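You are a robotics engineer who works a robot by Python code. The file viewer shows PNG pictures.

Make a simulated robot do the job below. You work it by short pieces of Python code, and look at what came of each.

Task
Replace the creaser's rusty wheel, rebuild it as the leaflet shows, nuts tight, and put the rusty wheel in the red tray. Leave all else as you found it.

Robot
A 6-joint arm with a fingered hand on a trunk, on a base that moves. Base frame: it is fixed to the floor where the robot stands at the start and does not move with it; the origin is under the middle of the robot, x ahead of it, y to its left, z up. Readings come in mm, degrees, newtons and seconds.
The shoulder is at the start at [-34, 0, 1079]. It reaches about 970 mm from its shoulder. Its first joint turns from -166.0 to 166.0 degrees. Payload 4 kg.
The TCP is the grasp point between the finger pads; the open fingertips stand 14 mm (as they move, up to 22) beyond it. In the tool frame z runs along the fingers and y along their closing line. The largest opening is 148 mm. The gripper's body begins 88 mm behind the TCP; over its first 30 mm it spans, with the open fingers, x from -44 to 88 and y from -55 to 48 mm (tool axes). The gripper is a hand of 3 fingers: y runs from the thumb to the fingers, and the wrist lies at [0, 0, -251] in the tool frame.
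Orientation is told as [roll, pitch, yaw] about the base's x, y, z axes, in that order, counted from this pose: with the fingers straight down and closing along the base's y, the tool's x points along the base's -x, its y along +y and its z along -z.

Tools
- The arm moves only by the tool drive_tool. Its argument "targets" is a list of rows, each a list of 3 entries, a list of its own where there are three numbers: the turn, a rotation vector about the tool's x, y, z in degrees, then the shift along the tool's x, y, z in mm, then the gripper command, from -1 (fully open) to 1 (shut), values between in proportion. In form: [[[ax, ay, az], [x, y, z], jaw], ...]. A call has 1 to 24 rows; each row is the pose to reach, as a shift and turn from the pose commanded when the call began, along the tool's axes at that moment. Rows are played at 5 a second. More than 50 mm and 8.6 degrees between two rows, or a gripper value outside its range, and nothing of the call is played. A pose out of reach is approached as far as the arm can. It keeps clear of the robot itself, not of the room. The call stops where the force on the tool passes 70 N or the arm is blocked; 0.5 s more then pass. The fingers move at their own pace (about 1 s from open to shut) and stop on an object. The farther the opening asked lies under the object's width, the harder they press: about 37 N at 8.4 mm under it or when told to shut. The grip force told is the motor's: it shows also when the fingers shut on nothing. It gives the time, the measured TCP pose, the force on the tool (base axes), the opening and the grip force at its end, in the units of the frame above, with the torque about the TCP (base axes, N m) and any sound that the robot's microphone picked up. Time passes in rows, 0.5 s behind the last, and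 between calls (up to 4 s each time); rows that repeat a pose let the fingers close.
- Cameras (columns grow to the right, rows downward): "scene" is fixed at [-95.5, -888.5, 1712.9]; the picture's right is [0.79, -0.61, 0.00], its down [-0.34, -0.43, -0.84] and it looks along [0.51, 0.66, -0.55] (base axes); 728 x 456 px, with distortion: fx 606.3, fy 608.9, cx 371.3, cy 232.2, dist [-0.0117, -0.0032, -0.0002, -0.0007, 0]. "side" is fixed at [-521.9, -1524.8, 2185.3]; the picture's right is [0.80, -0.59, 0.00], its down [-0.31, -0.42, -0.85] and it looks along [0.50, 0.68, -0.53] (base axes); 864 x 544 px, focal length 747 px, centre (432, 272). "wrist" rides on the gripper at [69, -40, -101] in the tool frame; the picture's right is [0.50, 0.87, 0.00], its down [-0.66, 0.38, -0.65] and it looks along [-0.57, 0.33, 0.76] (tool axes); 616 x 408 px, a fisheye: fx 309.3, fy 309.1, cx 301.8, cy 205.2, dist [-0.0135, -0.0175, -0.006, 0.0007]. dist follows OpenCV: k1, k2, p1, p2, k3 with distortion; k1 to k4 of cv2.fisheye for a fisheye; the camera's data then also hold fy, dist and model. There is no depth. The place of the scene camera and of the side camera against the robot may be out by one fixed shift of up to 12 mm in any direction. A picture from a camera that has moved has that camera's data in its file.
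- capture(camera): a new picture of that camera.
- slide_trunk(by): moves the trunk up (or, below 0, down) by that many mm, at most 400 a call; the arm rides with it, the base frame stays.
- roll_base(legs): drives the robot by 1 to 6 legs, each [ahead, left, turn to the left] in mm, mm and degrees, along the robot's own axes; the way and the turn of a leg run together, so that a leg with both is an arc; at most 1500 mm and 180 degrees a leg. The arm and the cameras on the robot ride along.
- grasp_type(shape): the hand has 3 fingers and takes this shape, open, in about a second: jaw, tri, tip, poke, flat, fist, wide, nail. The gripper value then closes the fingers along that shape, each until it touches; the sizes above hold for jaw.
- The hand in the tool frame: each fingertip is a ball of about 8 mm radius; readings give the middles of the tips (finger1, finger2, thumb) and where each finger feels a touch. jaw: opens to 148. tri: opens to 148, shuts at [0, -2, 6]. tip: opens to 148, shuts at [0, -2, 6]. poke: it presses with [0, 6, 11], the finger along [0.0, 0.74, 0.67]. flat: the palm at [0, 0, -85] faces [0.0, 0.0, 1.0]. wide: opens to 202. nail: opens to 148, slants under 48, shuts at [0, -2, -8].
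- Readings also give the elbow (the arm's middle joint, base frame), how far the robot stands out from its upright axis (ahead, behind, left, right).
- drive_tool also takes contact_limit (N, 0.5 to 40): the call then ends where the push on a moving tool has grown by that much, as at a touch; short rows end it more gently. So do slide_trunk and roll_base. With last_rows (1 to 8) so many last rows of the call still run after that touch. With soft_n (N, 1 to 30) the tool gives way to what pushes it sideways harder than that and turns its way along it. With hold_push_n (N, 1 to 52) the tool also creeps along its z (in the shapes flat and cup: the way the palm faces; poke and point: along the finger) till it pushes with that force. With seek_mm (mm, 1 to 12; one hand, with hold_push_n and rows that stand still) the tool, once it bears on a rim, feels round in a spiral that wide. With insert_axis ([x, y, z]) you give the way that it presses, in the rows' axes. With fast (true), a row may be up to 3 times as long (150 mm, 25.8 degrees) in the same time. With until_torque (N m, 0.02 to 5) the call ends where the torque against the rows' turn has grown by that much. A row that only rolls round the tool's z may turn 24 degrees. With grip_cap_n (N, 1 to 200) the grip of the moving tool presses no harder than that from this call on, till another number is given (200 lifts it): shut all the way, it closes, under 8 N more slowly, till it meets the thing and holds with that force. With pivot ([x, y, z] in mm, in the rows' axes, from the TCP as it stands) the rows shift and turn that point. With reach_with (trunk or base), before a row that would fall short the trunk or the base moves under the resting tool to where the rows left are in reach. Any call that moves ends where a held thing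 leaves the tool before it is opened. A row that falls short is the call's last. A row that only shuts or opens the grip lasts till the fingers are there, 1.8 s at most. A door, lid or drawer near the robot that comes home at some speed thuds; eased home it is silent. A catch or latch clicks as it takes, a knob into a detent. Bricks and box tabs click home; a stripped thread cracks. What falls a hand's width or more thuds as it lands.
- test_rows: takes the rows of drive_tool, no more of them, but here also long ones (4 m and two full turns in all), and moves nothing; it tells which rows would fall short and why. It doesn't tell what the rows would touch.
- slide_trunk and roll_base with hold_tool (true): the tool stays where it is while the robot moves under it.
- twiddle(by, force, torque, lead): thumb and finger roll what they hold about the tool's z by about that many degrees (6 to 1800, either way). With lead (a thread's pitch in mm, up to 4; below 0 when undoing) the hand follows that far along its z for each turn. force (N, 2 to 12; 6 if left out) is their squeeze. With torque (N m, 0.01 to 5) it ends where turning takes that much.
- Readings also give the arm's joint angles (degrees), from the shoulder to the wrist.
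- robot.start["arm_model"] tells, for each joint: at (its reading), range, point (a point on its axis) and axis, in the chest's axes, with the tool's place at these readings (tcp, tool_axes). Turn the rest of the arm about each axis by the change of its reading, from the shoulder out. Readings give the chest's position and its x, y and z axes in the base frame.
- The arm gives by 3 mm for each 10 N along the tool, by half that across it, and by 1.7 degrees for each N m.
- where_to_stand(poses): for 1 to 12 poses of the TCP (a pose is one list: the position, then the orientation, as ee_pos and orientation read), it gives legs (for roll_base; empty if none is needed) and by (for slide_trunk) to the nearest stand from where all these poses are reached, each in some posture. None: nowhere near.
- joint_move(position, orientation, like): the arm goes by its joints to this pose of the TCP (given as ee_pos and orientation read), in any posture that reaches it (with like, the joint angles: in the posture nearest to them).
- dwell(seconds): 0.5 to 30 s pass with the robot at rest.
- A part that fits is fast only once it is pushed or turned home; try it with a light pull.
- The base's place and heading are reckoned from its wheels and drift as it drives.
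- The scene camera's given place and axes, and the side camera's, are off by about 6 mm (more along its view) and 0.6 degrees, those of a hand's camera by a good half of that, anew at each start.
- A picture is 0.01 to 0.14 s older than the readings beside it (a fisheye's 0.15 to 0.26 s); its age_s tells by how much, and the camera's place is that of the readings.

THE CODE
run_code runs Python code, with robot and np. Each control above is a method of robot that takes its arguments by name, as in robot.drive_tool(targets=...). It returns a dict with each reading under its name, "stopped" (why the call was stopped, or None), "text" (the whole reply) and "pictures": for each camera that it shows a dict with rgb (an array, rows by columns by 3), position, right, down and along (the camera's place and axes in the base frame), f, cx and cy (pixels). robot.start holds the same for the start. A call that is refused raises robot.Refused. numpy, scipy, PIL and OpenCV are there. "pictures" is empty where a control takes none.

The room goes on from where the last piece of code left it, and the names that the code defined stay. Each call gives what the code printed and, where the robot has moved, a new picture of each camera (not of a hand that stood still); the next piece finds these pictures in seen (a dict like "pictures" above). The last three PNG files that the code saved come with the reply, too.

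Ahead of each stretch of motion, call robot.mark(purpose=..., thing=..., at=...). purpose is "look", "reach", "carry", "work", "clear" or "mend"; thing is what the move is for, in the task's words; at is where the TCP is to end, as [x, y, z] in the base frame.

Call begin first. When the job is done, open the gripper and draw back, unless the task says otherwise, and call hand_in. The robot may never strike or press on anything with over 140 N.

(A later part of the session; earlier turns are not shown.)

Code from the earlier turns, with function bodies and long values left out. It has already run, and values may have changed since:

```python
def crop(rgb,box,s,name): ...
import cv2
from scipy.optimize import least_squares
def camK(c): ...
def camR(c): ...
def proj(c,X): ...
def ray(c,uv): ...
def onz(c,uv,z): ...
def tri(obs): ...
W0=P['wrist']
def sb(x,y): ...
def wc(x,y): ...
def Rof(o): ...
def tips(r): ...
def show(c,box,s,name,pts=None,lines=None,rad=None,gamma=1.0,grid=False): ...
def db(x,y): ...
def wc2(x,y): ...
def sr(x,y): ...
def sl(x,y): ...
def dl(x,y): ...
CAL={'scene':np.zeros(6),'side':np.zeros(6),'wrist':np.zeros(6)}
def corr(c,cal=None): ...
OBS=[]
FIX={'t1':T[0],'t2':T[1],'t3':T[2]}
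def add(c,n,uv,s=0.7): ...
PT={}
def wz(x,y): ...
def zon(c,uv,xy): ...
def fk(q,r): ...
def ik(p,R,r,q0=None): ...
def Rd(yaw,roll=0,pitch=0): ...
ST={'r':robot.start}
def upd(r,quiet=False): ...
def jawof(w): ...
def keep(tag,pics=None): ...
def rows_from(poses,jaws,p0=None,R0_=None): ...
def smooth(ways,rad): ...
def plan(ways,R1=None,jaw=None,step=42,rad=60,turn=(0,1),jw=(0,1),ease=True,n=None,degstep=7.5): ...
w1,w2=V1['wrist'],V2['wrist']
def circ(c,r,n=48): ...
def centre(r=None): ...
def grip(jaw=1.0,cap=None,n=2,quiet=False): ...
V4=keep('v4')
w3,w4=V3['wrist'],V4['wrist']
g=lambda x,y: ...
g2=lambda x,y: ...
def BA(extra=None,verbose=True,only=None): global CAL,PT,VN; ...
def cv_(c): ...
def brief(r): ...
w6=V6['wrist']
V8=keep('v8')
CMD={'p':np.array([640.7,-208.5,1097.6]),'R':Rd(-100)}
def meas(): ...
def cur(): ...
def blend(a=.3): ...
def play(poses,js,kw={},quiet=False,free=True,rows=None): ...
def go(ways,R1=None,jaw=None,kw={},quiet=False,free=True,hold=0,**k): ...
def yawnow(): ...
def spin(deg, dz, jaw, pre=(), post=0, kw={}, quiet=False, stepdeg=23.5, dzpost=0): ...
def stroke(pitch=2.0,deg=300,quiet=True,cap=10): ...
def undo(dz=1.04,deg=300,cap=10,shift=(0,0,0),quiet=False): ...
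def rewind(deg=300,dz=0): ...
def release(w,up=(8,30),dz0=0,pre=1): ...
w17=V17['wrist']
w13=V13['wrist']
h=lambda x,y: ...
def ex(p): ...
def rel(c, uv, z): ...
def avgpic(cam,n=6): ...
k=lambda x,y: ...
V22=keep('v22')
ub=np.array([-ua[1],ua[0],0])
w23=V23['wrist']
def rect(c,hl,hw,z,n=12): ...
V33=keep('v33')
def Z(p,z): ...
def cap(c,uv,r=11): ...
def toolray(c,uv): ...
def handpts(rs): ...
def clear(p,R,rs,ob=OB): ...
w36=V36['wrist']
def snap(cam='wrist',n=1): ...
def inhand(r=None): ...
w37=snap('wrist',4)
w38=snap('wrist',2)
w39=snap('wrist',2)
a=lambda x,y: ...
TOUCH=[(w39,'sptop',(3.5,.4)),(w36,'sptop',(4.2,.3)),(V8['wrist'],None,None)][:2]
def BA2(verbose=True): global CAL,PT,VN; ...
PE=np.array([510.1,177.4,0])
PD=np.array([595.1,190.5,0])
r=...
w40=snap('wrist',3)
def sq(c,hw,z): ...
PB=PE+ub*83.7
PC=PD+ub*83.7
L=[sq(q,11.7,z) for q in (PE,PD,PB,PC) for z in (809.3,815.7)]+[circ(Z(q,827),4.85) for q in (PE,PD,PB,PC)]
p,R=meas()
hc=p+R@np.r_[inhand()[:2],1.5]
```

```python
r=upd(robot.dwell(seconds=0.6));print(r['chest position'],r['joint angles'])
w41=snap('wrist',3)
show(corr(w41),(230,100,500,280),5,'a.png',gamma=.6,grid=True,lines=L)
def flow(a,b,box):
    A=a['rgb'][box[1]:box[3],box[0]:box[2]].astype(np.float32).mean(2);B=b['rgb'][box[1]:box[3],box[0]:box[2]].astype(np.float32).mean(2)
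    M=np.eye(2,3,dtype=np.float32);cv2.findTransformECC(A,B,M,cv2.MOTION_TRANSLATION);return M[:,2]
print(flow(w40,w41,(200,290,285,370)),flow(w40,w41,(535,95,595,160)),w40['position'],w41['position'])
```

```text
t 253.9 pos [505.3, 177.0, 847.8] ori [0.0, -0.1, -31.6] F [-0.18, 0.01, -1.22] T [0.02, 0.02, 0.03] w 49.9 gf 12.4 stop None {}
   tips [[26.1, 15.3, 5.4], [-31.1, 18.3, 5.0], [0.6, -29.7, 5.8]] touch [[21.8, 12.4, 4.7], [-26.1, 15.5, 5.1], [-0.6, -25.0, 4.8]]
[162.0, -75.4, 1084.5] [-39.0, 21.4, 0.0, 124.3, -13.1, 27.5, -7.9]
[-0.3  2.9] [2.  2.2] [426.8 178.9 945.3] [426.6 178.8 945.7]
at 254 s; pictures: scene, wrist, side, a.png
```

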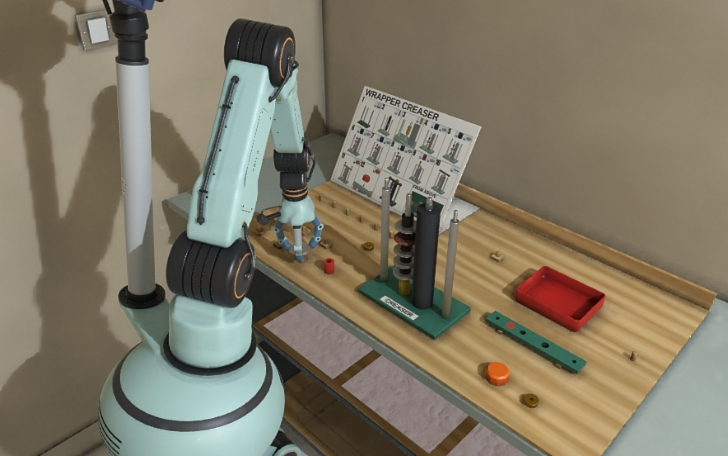

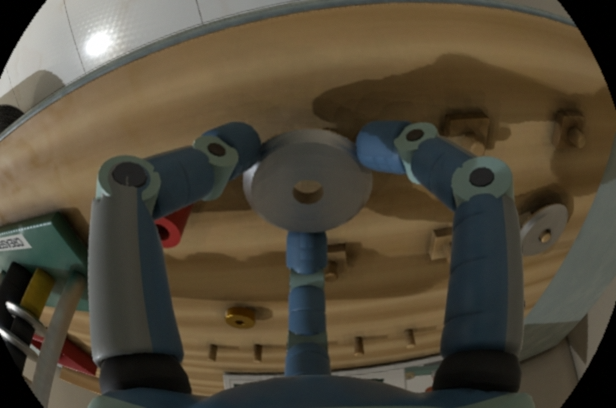

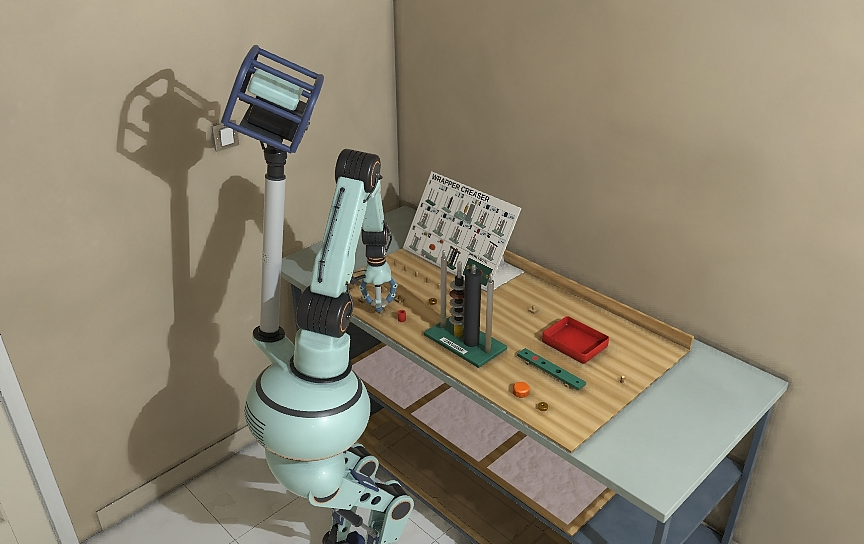

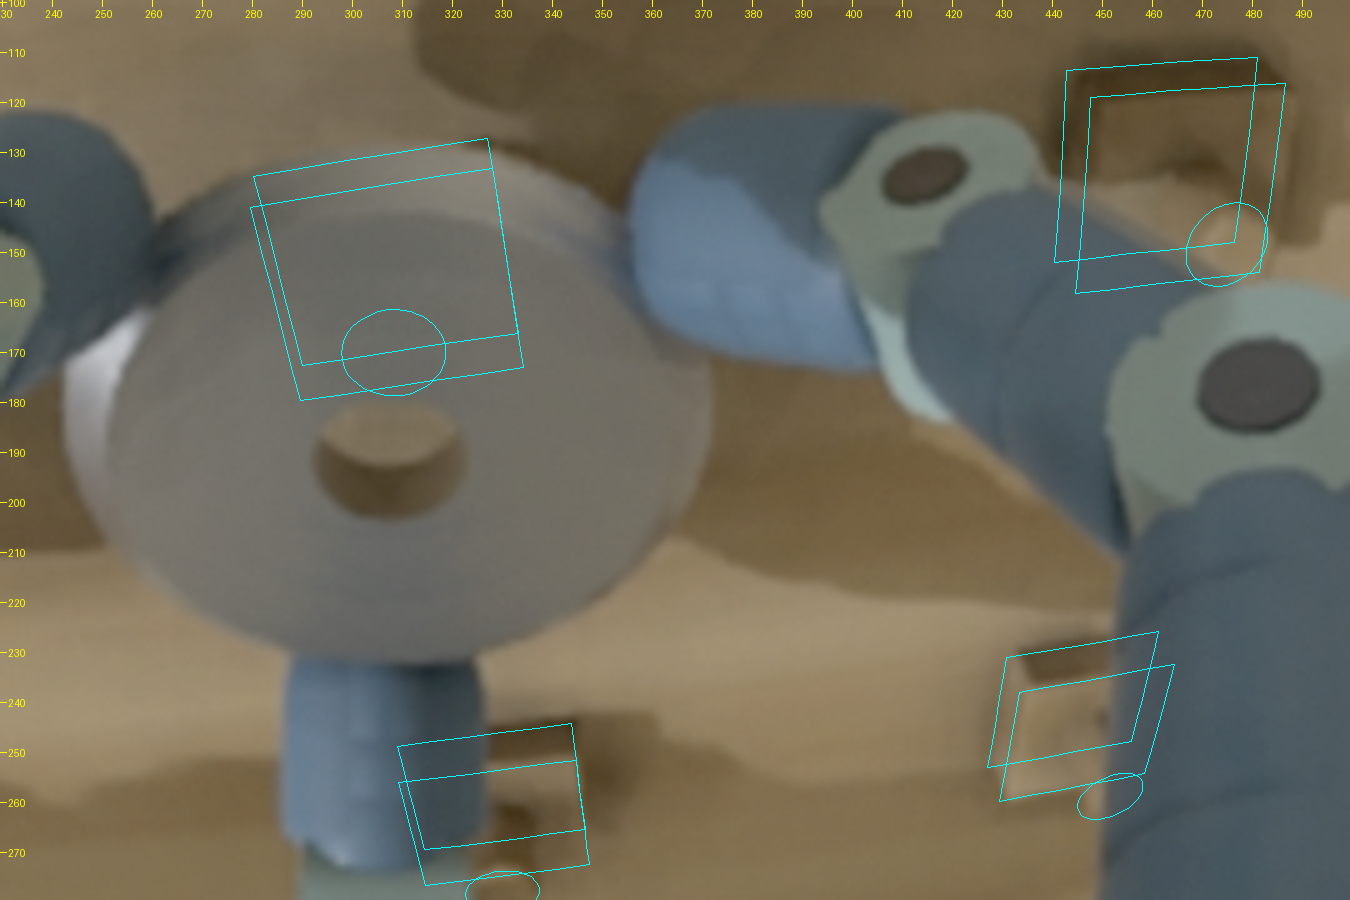

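```python
G=cur()[0]+[1.3,.8,0]
r=go([Z(G,841),Z(G,819)],kw={'contact_limit':3},step=2.6,ease=False,rad=2,free=False)
```

```text
t 256.6 pos [508.5, 177.5, 826.1] ori [0.0, -0.2, -31.6] F [0.0, 0.1, -0.4] T [-0.01, 0.01, -0.01] w 50.2 gf 12.0 stop stopped in row 11: the force on the tool changed by as much as was asked; the commanded pose now lies on the row's line, as far along as the tool got {}
   tips [[26.1, 15.3, 5.4], [-31.1, 18.3, 5.0], [0.6, -29.7, 5.8]] touch [[22.1, 12.7, 4.7], [-26.7, 15.7, 4.4], [0.9, -25.0, 5.6]]
at 257 s; pictures: scene, wrist, side
```

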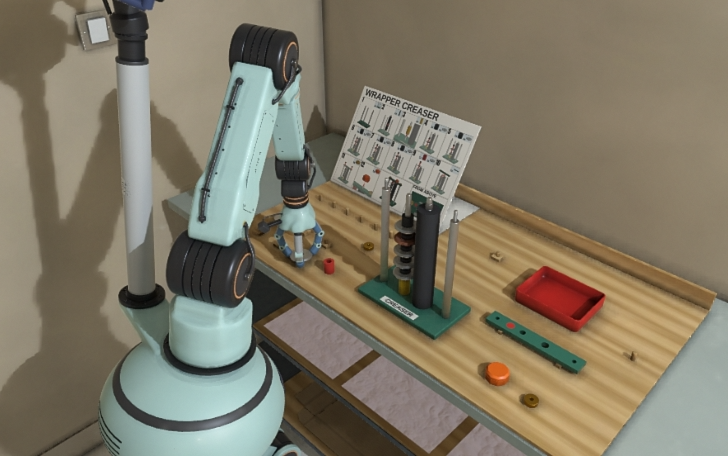

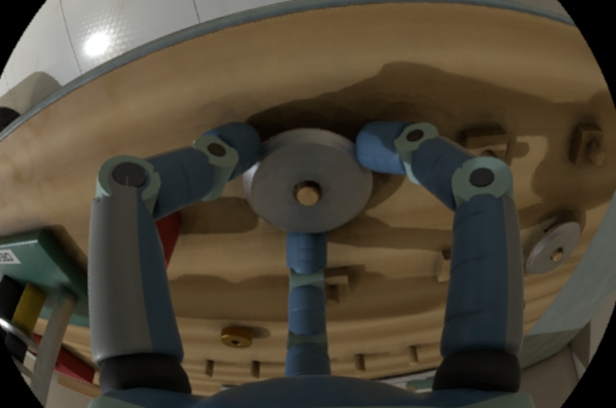

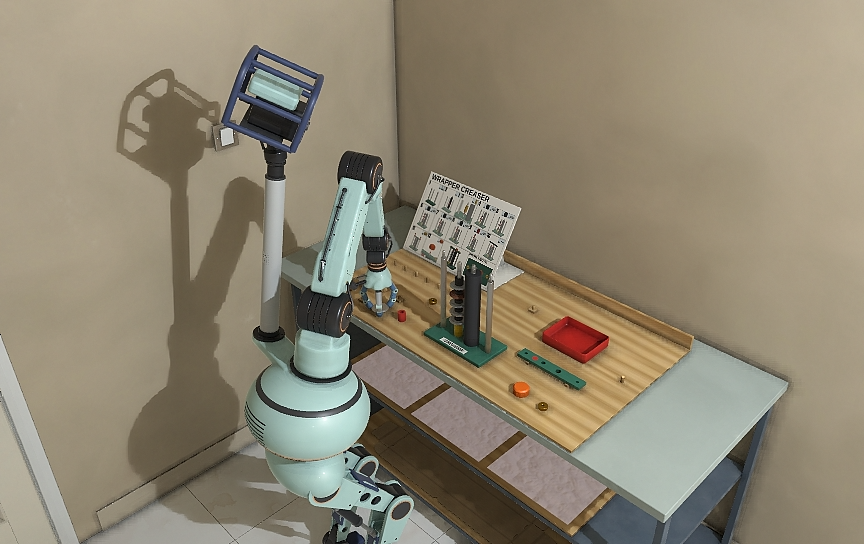

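```python
V42=keep('v42');W6_1=(cur(),centre()[0],ST['r'])
robot.mark(purpose='clear',thing="top wheel",at=[508,177,865])
r=release(68,up=(10,40),dz0=0.3)
GS=np.array([617.9,-91.1,0])
robot.mark(purpose='reach',thing="upper black spacer",at=[618,-91,1027.5])
p,R=cur()
r=go([Z(p,1150),Z(GS,1150),Z(GS,1106)],Rd(-31.5),jawof(40),rad=60,jw=(.3,.8))
r=go([Z(GS,1027.5)],kw={'contact_limit':4},step=8,ease=False,free=False)
if r['stopped'] is None: r=grip(1.0,10);print(inhand())
```

```text
t 258.3 pos [507.3, 177.1, 865.1] ori [0.1, -0.1, -31.6] F [-0.2, -0.1, -1.1] T [0.03, 0.04, 0.0] w 68.9 gf 0.0 stop None {}
   tips [[36.3, 21.1, 6.2], [-36.3, 22.2, 6.8], [-0.4, -42.2, 4.2]] touch None
t 261.8 pos [618.7, -91.4, 1107.1] ori [-0.1, 0.0, -31.5] F [-0.2, -0.9, 0.2] T [0.01, 0.04, 0.0] w 39.9 gf 0.0 stop None {}
   tips [[24.4, 14.4, 5.6], [-23.7, 13.6, 6.0], [0.4, -28.0, 5.7]] touch None
t 265.4 pos [618.3, -90.6, 1026.5] ori [-0.2, 0.0, -31.5] F [-0.5, -0.7, -0.1] T [0.0, 0.0, -0.02] w 39.9 gf 0.2 stop None {}
   tips [[24.4, 14.4, 5.6], [-23.7, 13.6, 6.0], [0.4, -28.0, 5.7]] touch None
t 266.9 pos [618.2, -90.7, 1026.5] ori [-0.1, -0.1, -31.5] F [-0.11, 0.07, -0.06] T [-0.02, 0.05, 0.0] w 18.8 gf 7.2 stop None {}
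   tips [[14.4, 7.0, 5.9], [-17.2, 12.1, 5.8], [-0.4, -15.3, 6.3]] touch [[9.5, 5.0, 6.0], [-12.6, 9.5, 6.0], [-2.3, -10.4, 6.3]]
   centre (array([ 621.6,  -90.2, 1020.5]), np.float64(17.646862318216943))
[-2.6  2.2  6. ]
at 267 s; pictures: scene, wrist, side
```

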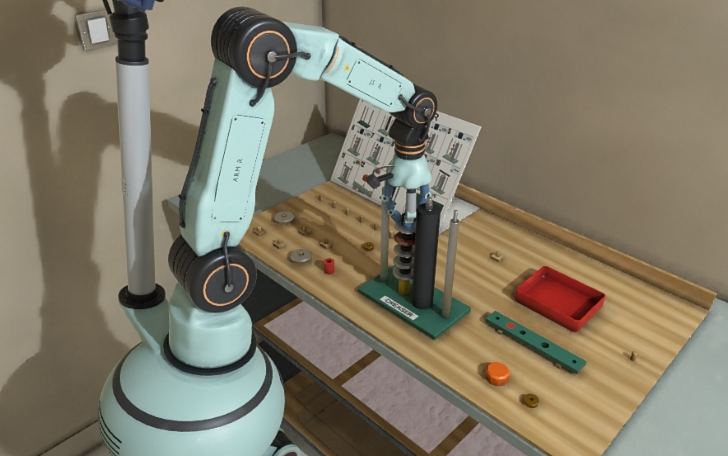

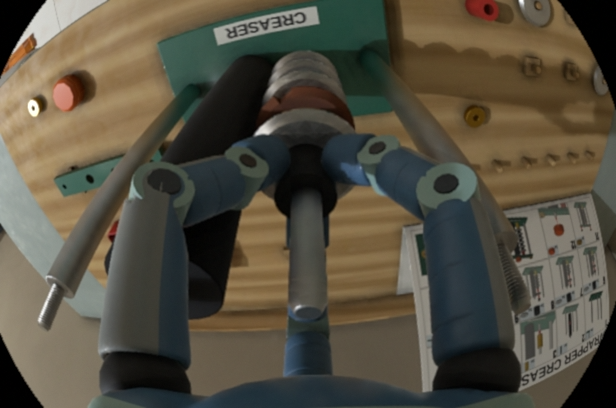

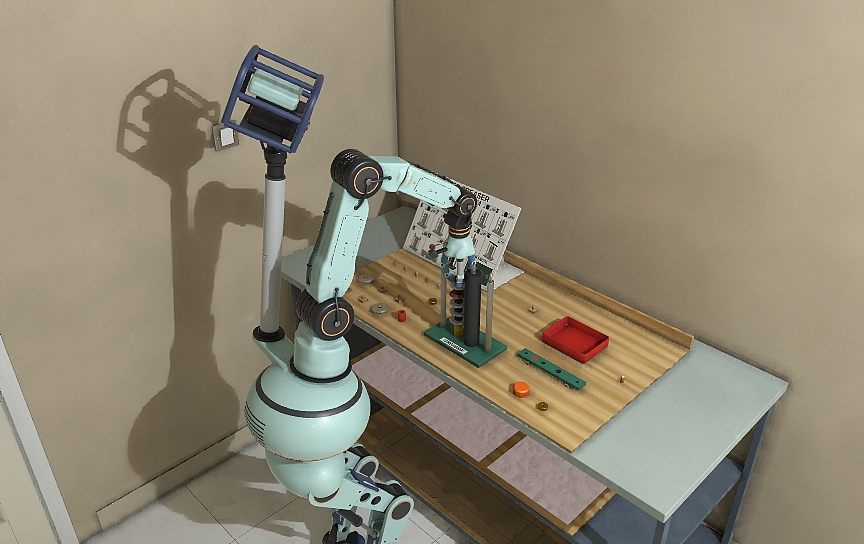

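```python
V43=keep('v43');A0=(cur(),ST['r'])
robot.mark(purpose='carry',thing="upper black spacer",at=[607,105,828])
p,R=cur()
r=go([Z(p,1106)],kw={'contact_limit':6},step=8,ease=False,free=False)
if r['stopped'] is None:
    r=go([Z(p,1145),(607,105,1140),(607,105,842)],rad=50)
    r=go([(607,105,820)],kw={'contact_limit':3},step=2.5,ease=False)
```

```text
t 270.5 pos [618.0, -89.7, 1106.1] ori [-0.1, -0.1, -31.5] F [-0.9, -0.3, -0.8] T [0.01, 0.01, 0.01] w 19.1 gf 10.7 stop None {}
   tips [[12.5, 7.8, 5.5], [-17.9, 10.9, 5.6], [-0.4, -15.3, 6.3]] touch [[8.1, 5.8, 5.9], [-13.6, 9.1, 6.3], [-2.1, -10.7, 5.9]]
t 273.8 pos [604.6, 104.8, 841.8] ori [-0.1, 0.0, -31.6] F [0.8, -1.0, -0.5] T [0.03, -0.02, 0.03] w 19.1 gf 9.8 stop None {}
   tips [[12.5, 7.8, 5.5], [-17.9, 10.9, 5.6], [-0.4, -15.3, 6.3]] touch [[8.2, 5.5, 5.2], [-12.9, 8.8, 6.3], [-2.1, -10.8, 6.7]]
t 275.9 pos [607.8, 105.6, 827.6] ori [0.0, -0.1, -31.5] F [-0.6, 0.3, 0.9] T [0.03, 0.0, 0.02] w 20.3 gf 10.3 stop stopped in row 8: the force on the tool changed by as much as was asked; the commanded pose now lies on the row's line, as far along as the tool got {}
   tips [[12.5, 7.8, 5.5], [-17.0, 10.7, 5.2], [0.0, -16.0, 4.8]] touch [[8.3, 7.2, 5.1], [-13.0, 8.7, 4.8], [-1.2, -10.3, 5.1]]
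at 276 s; pictures: scene, wrist, side
```

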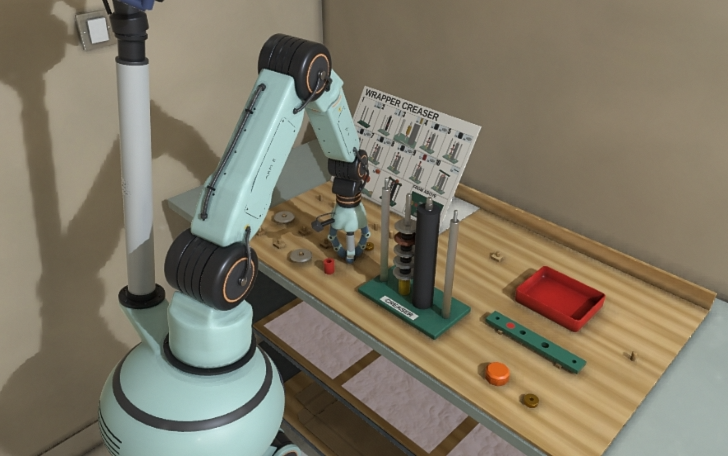

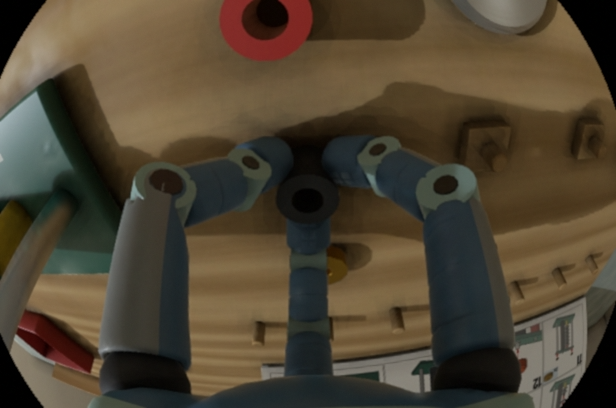

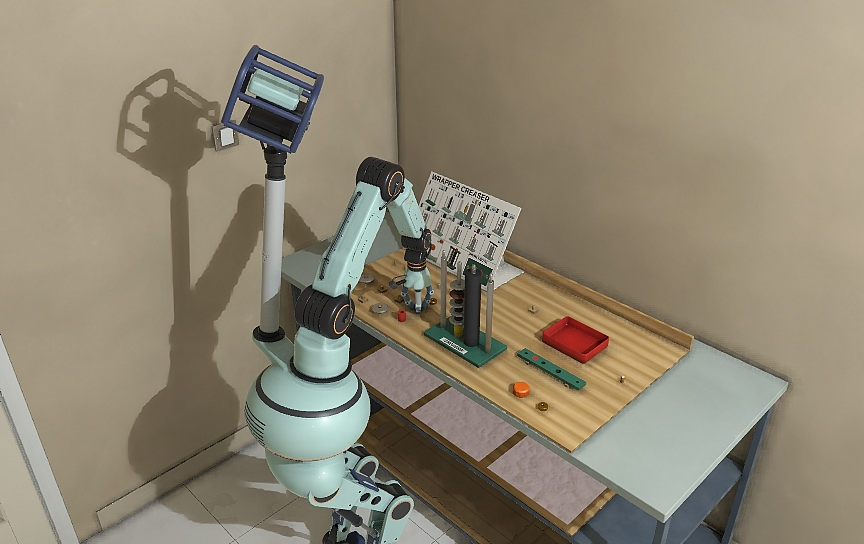

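```python
V44=keep('v44');A1=(cur(),centre()[0],ST['r'])
robot.mark(purpose='clear',thing="upper black spacer",at=[607,105,865])
r=release(42,up=(10,40),dz0=0.3)
robot.mark(purpose='reach',thing="second wheel",at=[618,-91,1009])
p,R=cur()
r=go([Z(p,1150),Z(GS,1150),Z(GS,1110)],Rd(-31.5),jawof(68),rad=60,jw=(.3,.8))
r=go([Z(GS,1009.3)],kw={'contact_limit':4},step=8,ease=False,free=False)
if r['stopped'] is None: r=grip(1.0,12);print(inhand())
```

```text
t 277.6 pos [607.1, 105.2, 866.3] ori [0.0, -0.1, -31.5] F [0.5, -0.7, -0.7] T [0.03, 0.04, -0.04] w 42.5 gf 0.1 stop None {}
   tips [[25.6, 14.7, 6.2], [-25.5, 14.3, 6.3], [0.0, -28.8, 5.9]] touch None
t 280.7 pos [617.9, -91.5, 1109.2] ori [0.0, 0.0, -31.5] F [1.4, 0.1, -0.5] T [0.03, -0.01, 0.02] w 68.4 gf 0.0 stop None {}
   tips [[36.5, 21.1, 6.2], [-36.4, 21.2, 6.1], [0.3, -42.0, 5.8]] touch None
t 285.2 pos [619.4, -91.2, 1008.2] ori [0.0, -0.1, -31.5] F [-0.7, 0.7, -0.6] T [-0.01, -0.01, 0.01] w 68.4 gf 0.1 stop None {}
   tips [[36.5, 21.1, 6.2], [-36.4, 21.2, 6.1], [0.3, -42.0, 5.8]] touch None
t 287.2 pos [618.4, -92.0, 1008.2] ori [-0.1, 0.0, -31.6] F [-0.22, -0.19, 0.03] T [0.01, 0.1, -0.04] w 47.2 gf 12.0 stop None {}
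   tips [[26.0, 16.4, 5.0], [-25.2, 13.5, 5.4], [-0.5, -30.1, 5.3]] touch [[23.1, 12.4, 2.9], [-22.7, 14.3, -0.5], [0.2, -25.6, 2.5]]
   centre (array([ 617.2,  -91.6, 1003. ]), np.float64(29.848007143711744))
[ 1.3 -0.3  5.2]
at 287 s; pictures: scene, wrist, side
```

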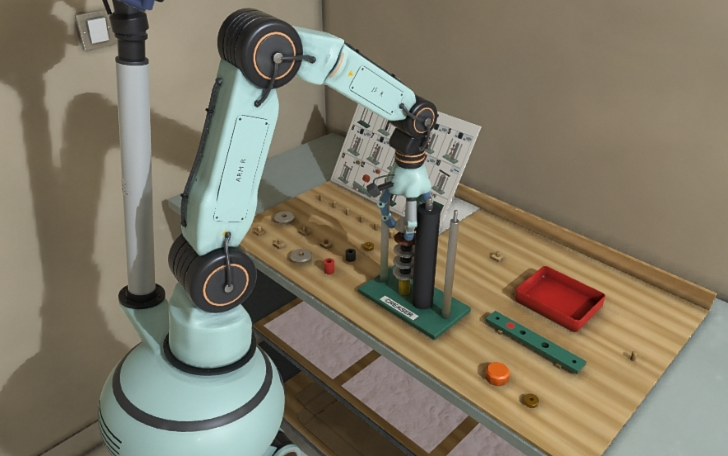

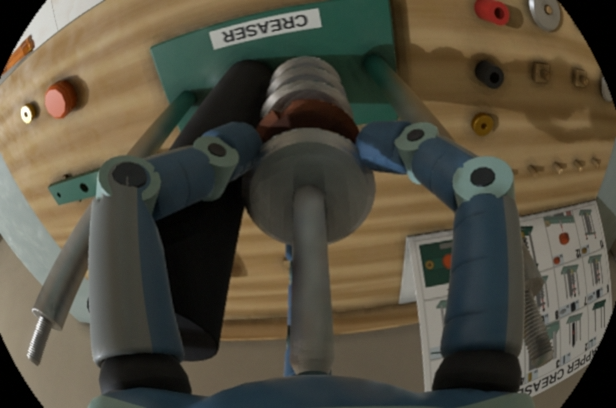

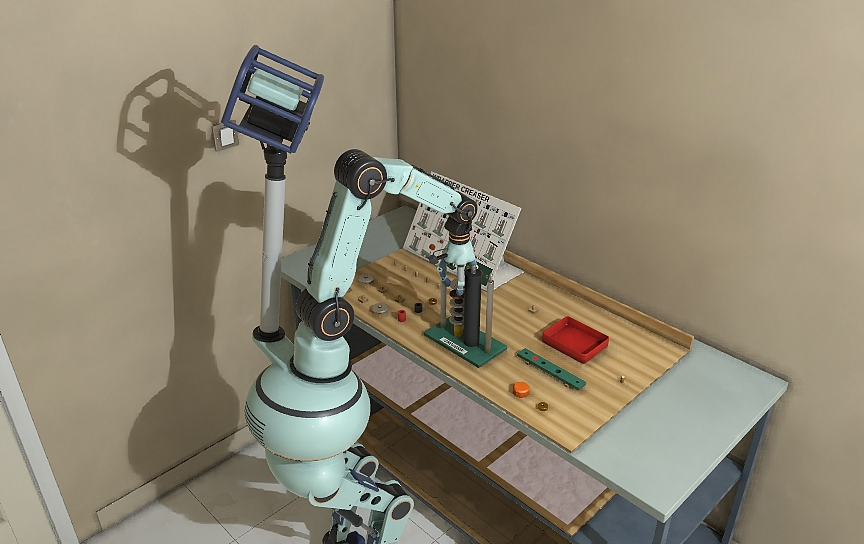

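```python
V45=keep('v45')
robot.mark(purpose='mend',thing="second wheel",at=[618,-91,1011])
p,R=cur();j=jawof(66)
r=play([(p,R),(p+[0,0,2],R)],[j,j],free=False,quiet=True)
r=grip(1.0,12);print(inhand())
```

```text
t 290.1 pos [619.6, -90.4, 1009.3] ori [0.0, -0.1, -31.5] F [0.46, -0.06, 0.14] T [-0.02, 0.01, -0.03] w 49.8 gf 12.3 stop None {}
   tips [[27.9, 15.8, 4.6], [-28.0, 16.6, 6.1], [-0.1, -30.9, 4.9]] touch [[22.7, 13.1, 4.2], [-25.5, 14.0, 5.1], [-0.2, -26.4, 5.1]]
   centre (array([ 620.3,  -89.7, 1004.1]), np.float64(31.84612148133282))
[-0.3  0.9  5.2]
at 290 s; pictures: scene, wrist, side
```

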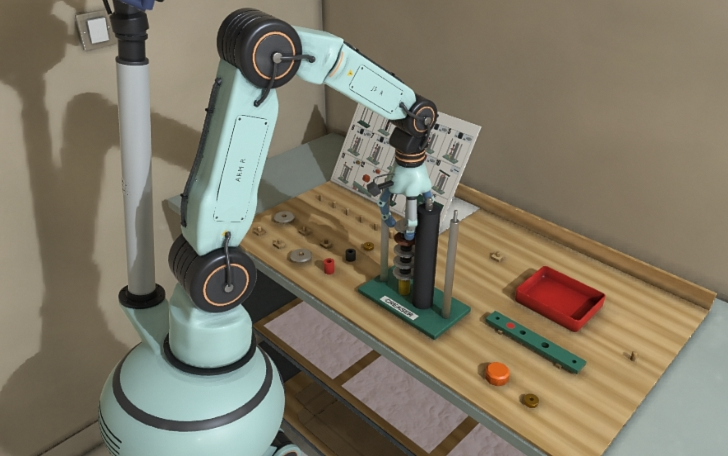

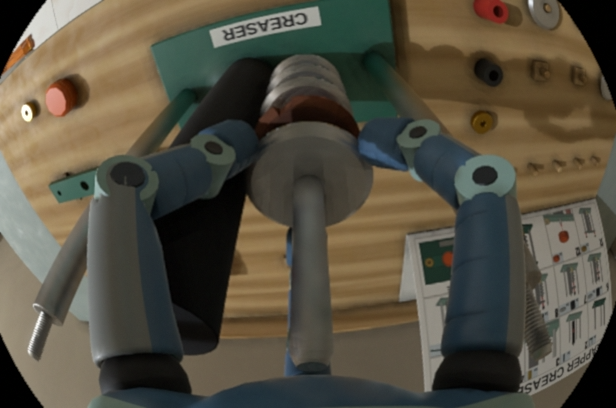

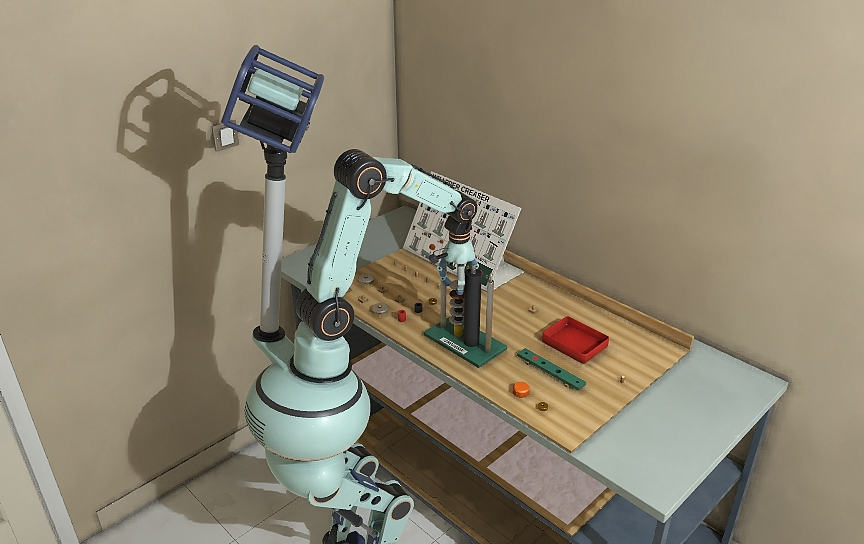

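```python
V46=keep('v46');W5_0=(cur(),ST['r'])
robot.mark(purpose='carry',thing="second wheel",at=[594,190,826])
p,R=cur()
r=go([Z(p+[.4,0,0],1098)],kw={'contact_limit':6},step=8,ease=False,free=False)
if r['stopped'] is None:
    off=R@np.r_[inhand()[:2],0];print(off)
    G=PD-off+[.5,.4,0]
    r=go([Z(p,1140),Z(G,1135),Z(G,848)],rad=60,hold=3)
```

```text
t 294.0 pos [619.6, -91.2, 1097.4] ori [0.0, -0.1, -31.5] F [-0.7, -0.9, -1.7] T [0.02, -0.02, -0.02] w 49.8 gf 12.3 stop None {}
   tips [[27.9, 15.8, 4.6], [-28.0, 16.6, 6.1], [-0.1, -30.9, 4.9]] touch [[22.8, 12.9, 4.1], [-24.3, 14.6, 5.6], [-0.5, -25.8, 4.7]]
[ 0.7  0.7 -0. ]
t 297.9 pos [595.9, 191.1, 847.6] ori [0.0, -0.1, -31.5] F [0.07, -0.13, -1.65] T [0.04, 0.04, -0.01] w 49.7 gf 12.1 stop None {}
   tips [[27.9, 15.8, 4.6], [-28.0, 16.6, 6.1], [-0.1, -30.9, 4.9]] touch [[23.2, 13.9, 5.0], [-25.7, 15.0, 5.8], [-0.3, -25.4, 5.0]]
at 298 s; pictures: scene, wrist, side
```

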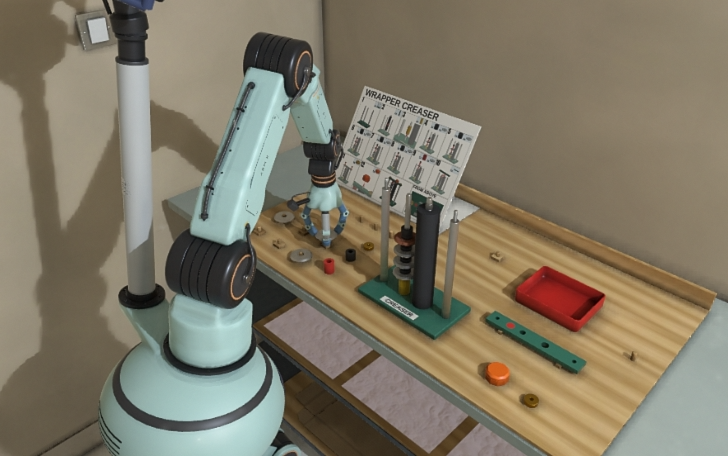

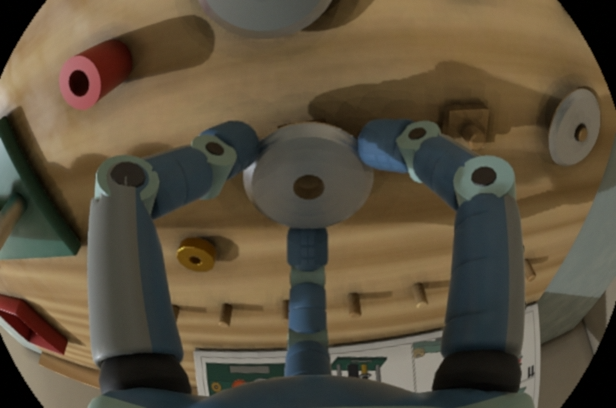

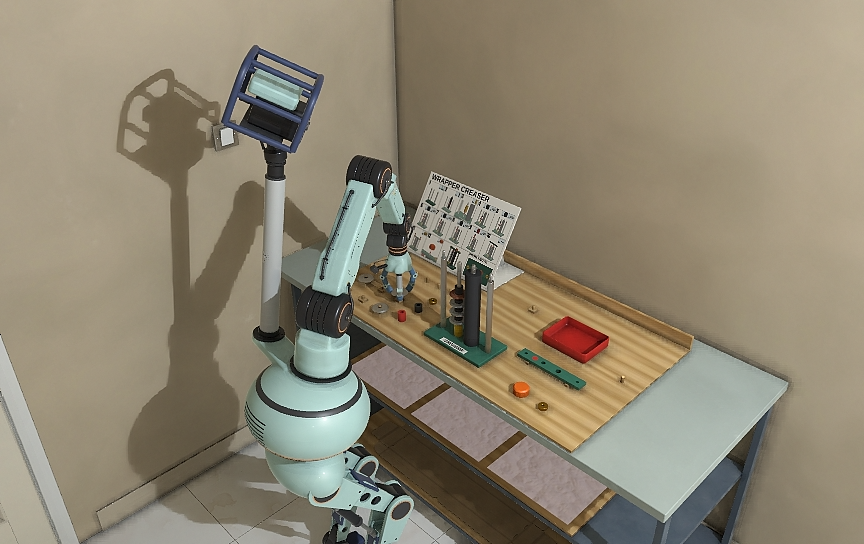

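```python
V47=keep('v47');w47=V47['wrist']
L=[sq(q,11.7,z) for q in (PD,PC) for z in (809.3,815.7)]+[circ(Z(q,827),4.85) for q in (PD,PC,PC+ub*83.7)]
p,R=meas();hc=p+R@np.r_[inhand()[:2],1.5]
show(corr(w47),(230,80,610,240),4,'a.png',gamma=.6,grid=True,lines=L+[circ(hc,6.5)])
print(hc,CMD['p'])
```

```text
[596.6 191.8 846.1] [595.2 190.5 847.9]
at 298 s; pictures: a.png
```

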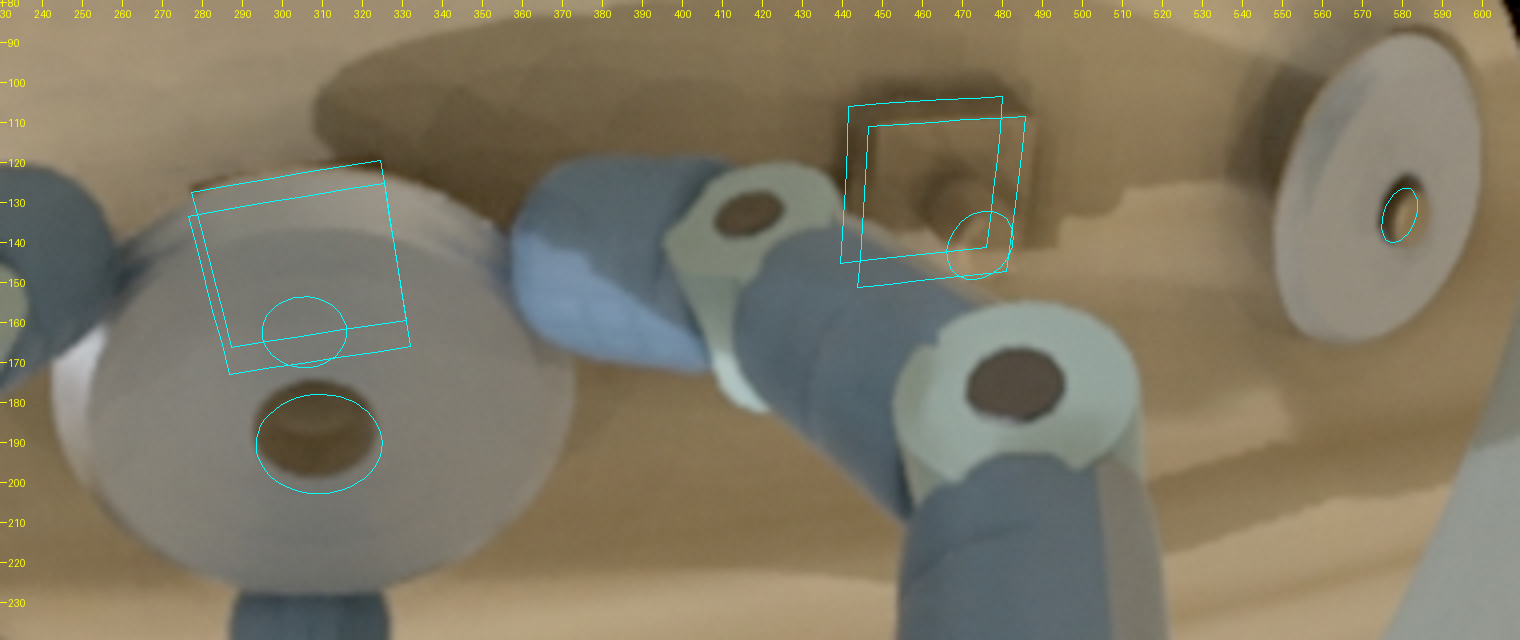

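```python
G=cur()[0]+[-1.4,-.8,0]
r=go([Z(G,841),Z(G,819)],kw={'contact_limit':3},step=2.6,ease=False,rad=2,free=False)
```

```text
t 300.5 pos [593.8, 190.0, 826.4] ori [0.0, 0.0, -31.5] F [0.3, 0.1, 0.2] T [0.03, 0.01, 0.0] w 49.8 gf 12.1 stop stopped in row 10: the force on the tool changed by as much as was asked; the commanded pose now lies on the row's line, as far along as the tool got {}
   tips [[27.9, 15.8, 4.6], [-29.1, 18.0, 6.4], [-0.1, -30.9, 4.9]] touch [[22.3, 13.7, 5.0], [-24.4, 15.4, 6.9], [0.6, -25.3, 5.5]]
at 301 s; pictures: scene, wrist, side
```

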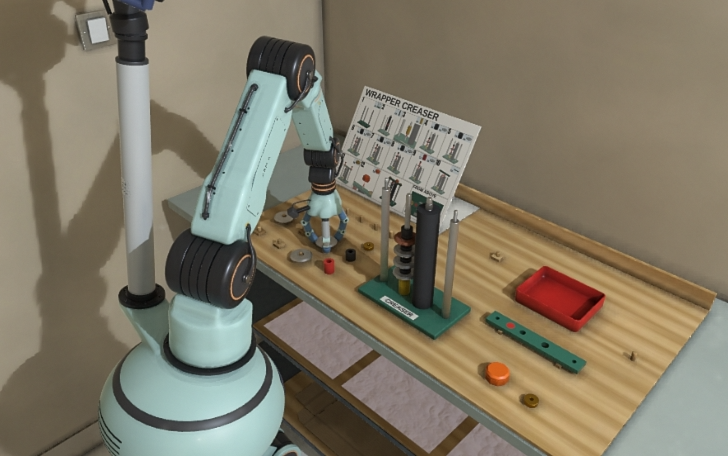

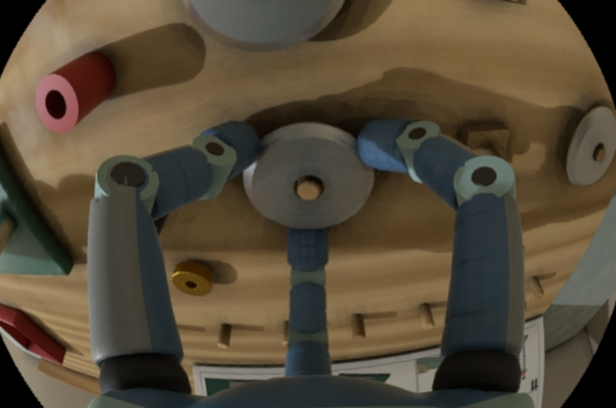

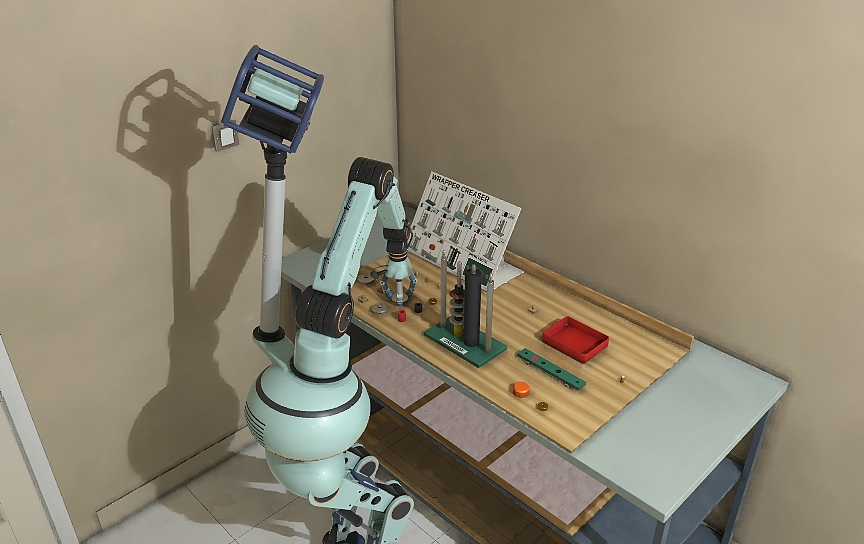

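```python
V48=keep('v48');W5_1=(cur(),centre()[0],ST['r'])
robot.mark(purpose='clear',thing="second wheel",at=[594,190,865])
r=release(68,up=(10,40),dz0=0.3)
GS=np.array([617.0,-91.1,0])
robot.mark(purpose='reach',thing="lower black spacer",at=[617,-91,1000.5])
p,R=cur()
r=go([Z(p,1150),Z(GS,1150),Z(GS,1106)],Rd(-32),jawof(40),rad=60,jw=(.3,.8))
r=go([Z(GS,1000.8)],kw={'contact_limit':3.5},step=8,ease=False,free=False)
if r['stopped'] is None: r=grip(1.0,10);print(inhand())
```

```text
t 302.2 pos [591.6, 191.1, 867.6] ori [-0.1, -0.2, -31.6] F [0.6, 0.9, 1.0] T [-0.01, 0.01, 0.0] w 69.0 gf 0.1 stop None {}
   tips [[35.6, 21.0, 5.8], [-36.8, 20.9, 6.6], [-0.1, -42.0, 4.6]] touch None
t 305.9 pos [617.1, -91.5, 1108.1] ori [0.2, 0.2, -31.8] F [0.5, -0.7, -0.1] T [-0.03, 0.0, -0.03] w 39.6 gf 0.1 stop None {}
   tips [[24.5, 13.9, 6.1], [-24.0, 14.2, 6.1], [0.2, -28.7, 6.0]] touch None
t 310.6 pos [618.7, -92.6, 999.5] ori [0.2, 0.1, -31.9] F [0.3, 0.6, -0.1] T [0.02, 0.01, 0.03] w 39.6 gf 0.2 stop None {}
   tips [[24.5, 13.9, 6.1], [-24.0, 14.2, 6.1], [0.2, -28.7, 6.0]] touch None
t 312.1 pos [619.2, -92.4, 999.5] ori [0.2, 0.1, -31.9] F [0.61, 0.01, 0.24] T [-0.01, -0.04, 0.01] w 20.0 gf 6.8 stop None {}
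   tips [[14.4, 7.1, 6.1], [-17.1, 10.3, 6.6], [0.6, -17.8, 5.9]] touch [[9.2, 4.4, 5.5], [-11.2, 8.8, 5.9], [-2.6, -12.6, 6.3]]
   centre (array([621.1, -93.5, 993.3]), np.float64(18.06548975157897))
[-2.2  0.   6.2]
at 312 s; pictures: scene, wrist, side
```

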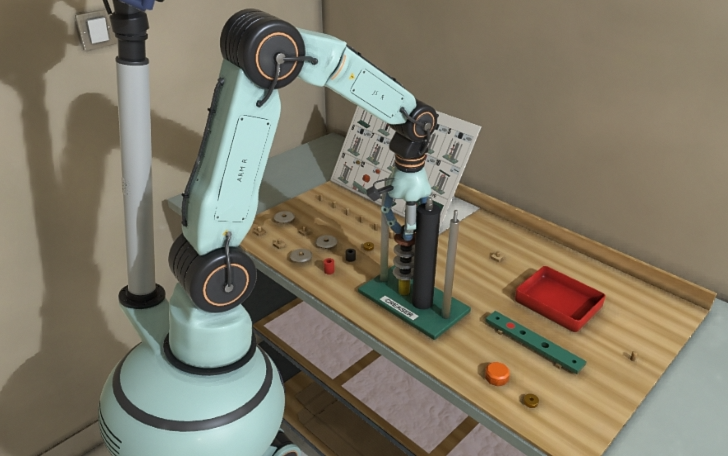

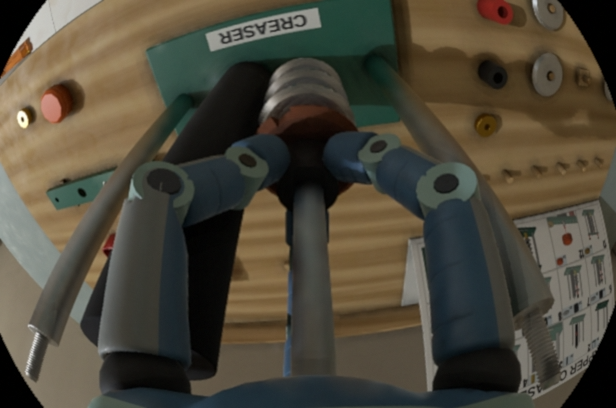

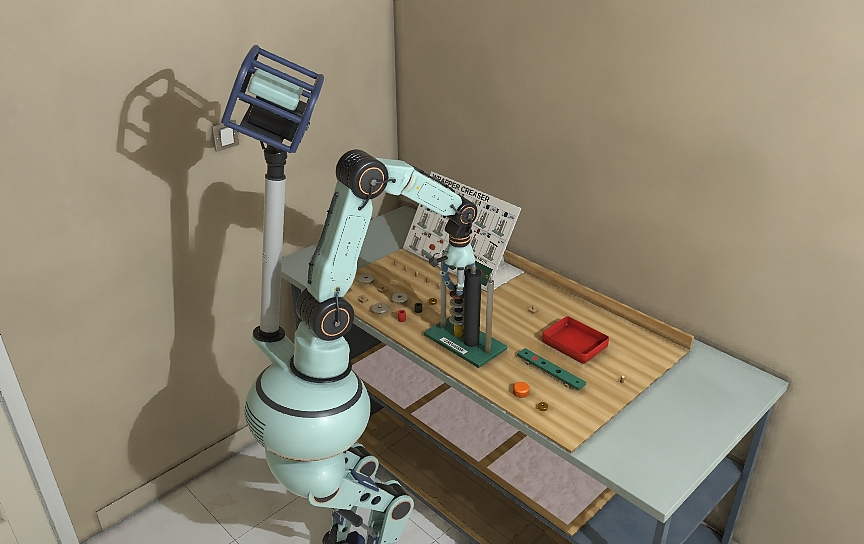

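```python
V49=keep('v49');B0=(cur(),ST['r'])
robot.mark(purpose='carry',thing="lower black spacer",at=[675,200,831])
p,R=cur()
r=go([Z(p,1108)],kw={'contact_limit':6},step=8,ease=False,free=False)
if r['stopped'] is None:
    r=go([Z(p,1148),(675,200,1140),(675,200,845)],rad=60)
    r=go([(675,200,822)],kw={'contact_limit':3},step=2.5,ease=False)
```

```text
t 316.7 pos [618.9, -91.5, 1106.7] ori [0.2, 0.1, -31.9] F [0.0, 0.3, -0.4] T [0.0, 0.01, 0.01] w 20.6 gf 6.8 stop None {}
   tips [[13.6, 8.3, 6.1], [-16.8, 9.9, 7.1], [-0.2, -16.7, 5.7]] touch [[9.3, 7.2, 6.4], [-11.8, 7.3, 6.5], [-1.4, -11.8, 5.2]]
t 320.4 pos [675.9, 200.5, 844.2] ori [0.1, 0.1, -31.9] F [0.4, 1.0, -1.0] T [-0.03, 0.03, 0.0] w 19.9 gf 6.7 stop None {}
   tips [[13.6, 8.3, 6.1], [-16.8, 9.4, 5.8], [-0.2, -16.7, 5.7]] touch [[8.2, 6.2, 6.1], [-12.4, 8.2, 6.0], [-2.2, -11.3, 5.1]]
t 322.4 pos [674.0, 198.3, 831.9] ori [0.2, 0.1, -31.9] F [-0.1, -0.2, 0.7] T [-0.03, -0.01, -0.01] w 20.0 gf 8.7 stop stopped in row 8: the force on the tool changed by as much as was asked; the commanded pose now lies on the row's line, as far along as the tool got {}
   tips [[13.6, 8.3, 6.1], [-16.8, 9.4, 5.8], [-0.2, -16.7, 5.7]] touch [[9.1, 6.9, 5.5], [-12.6, 7.9, 6.1], [-2.2, -10.8, 5.2]]
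at 322 s; pictures: scene, wrist, side
```

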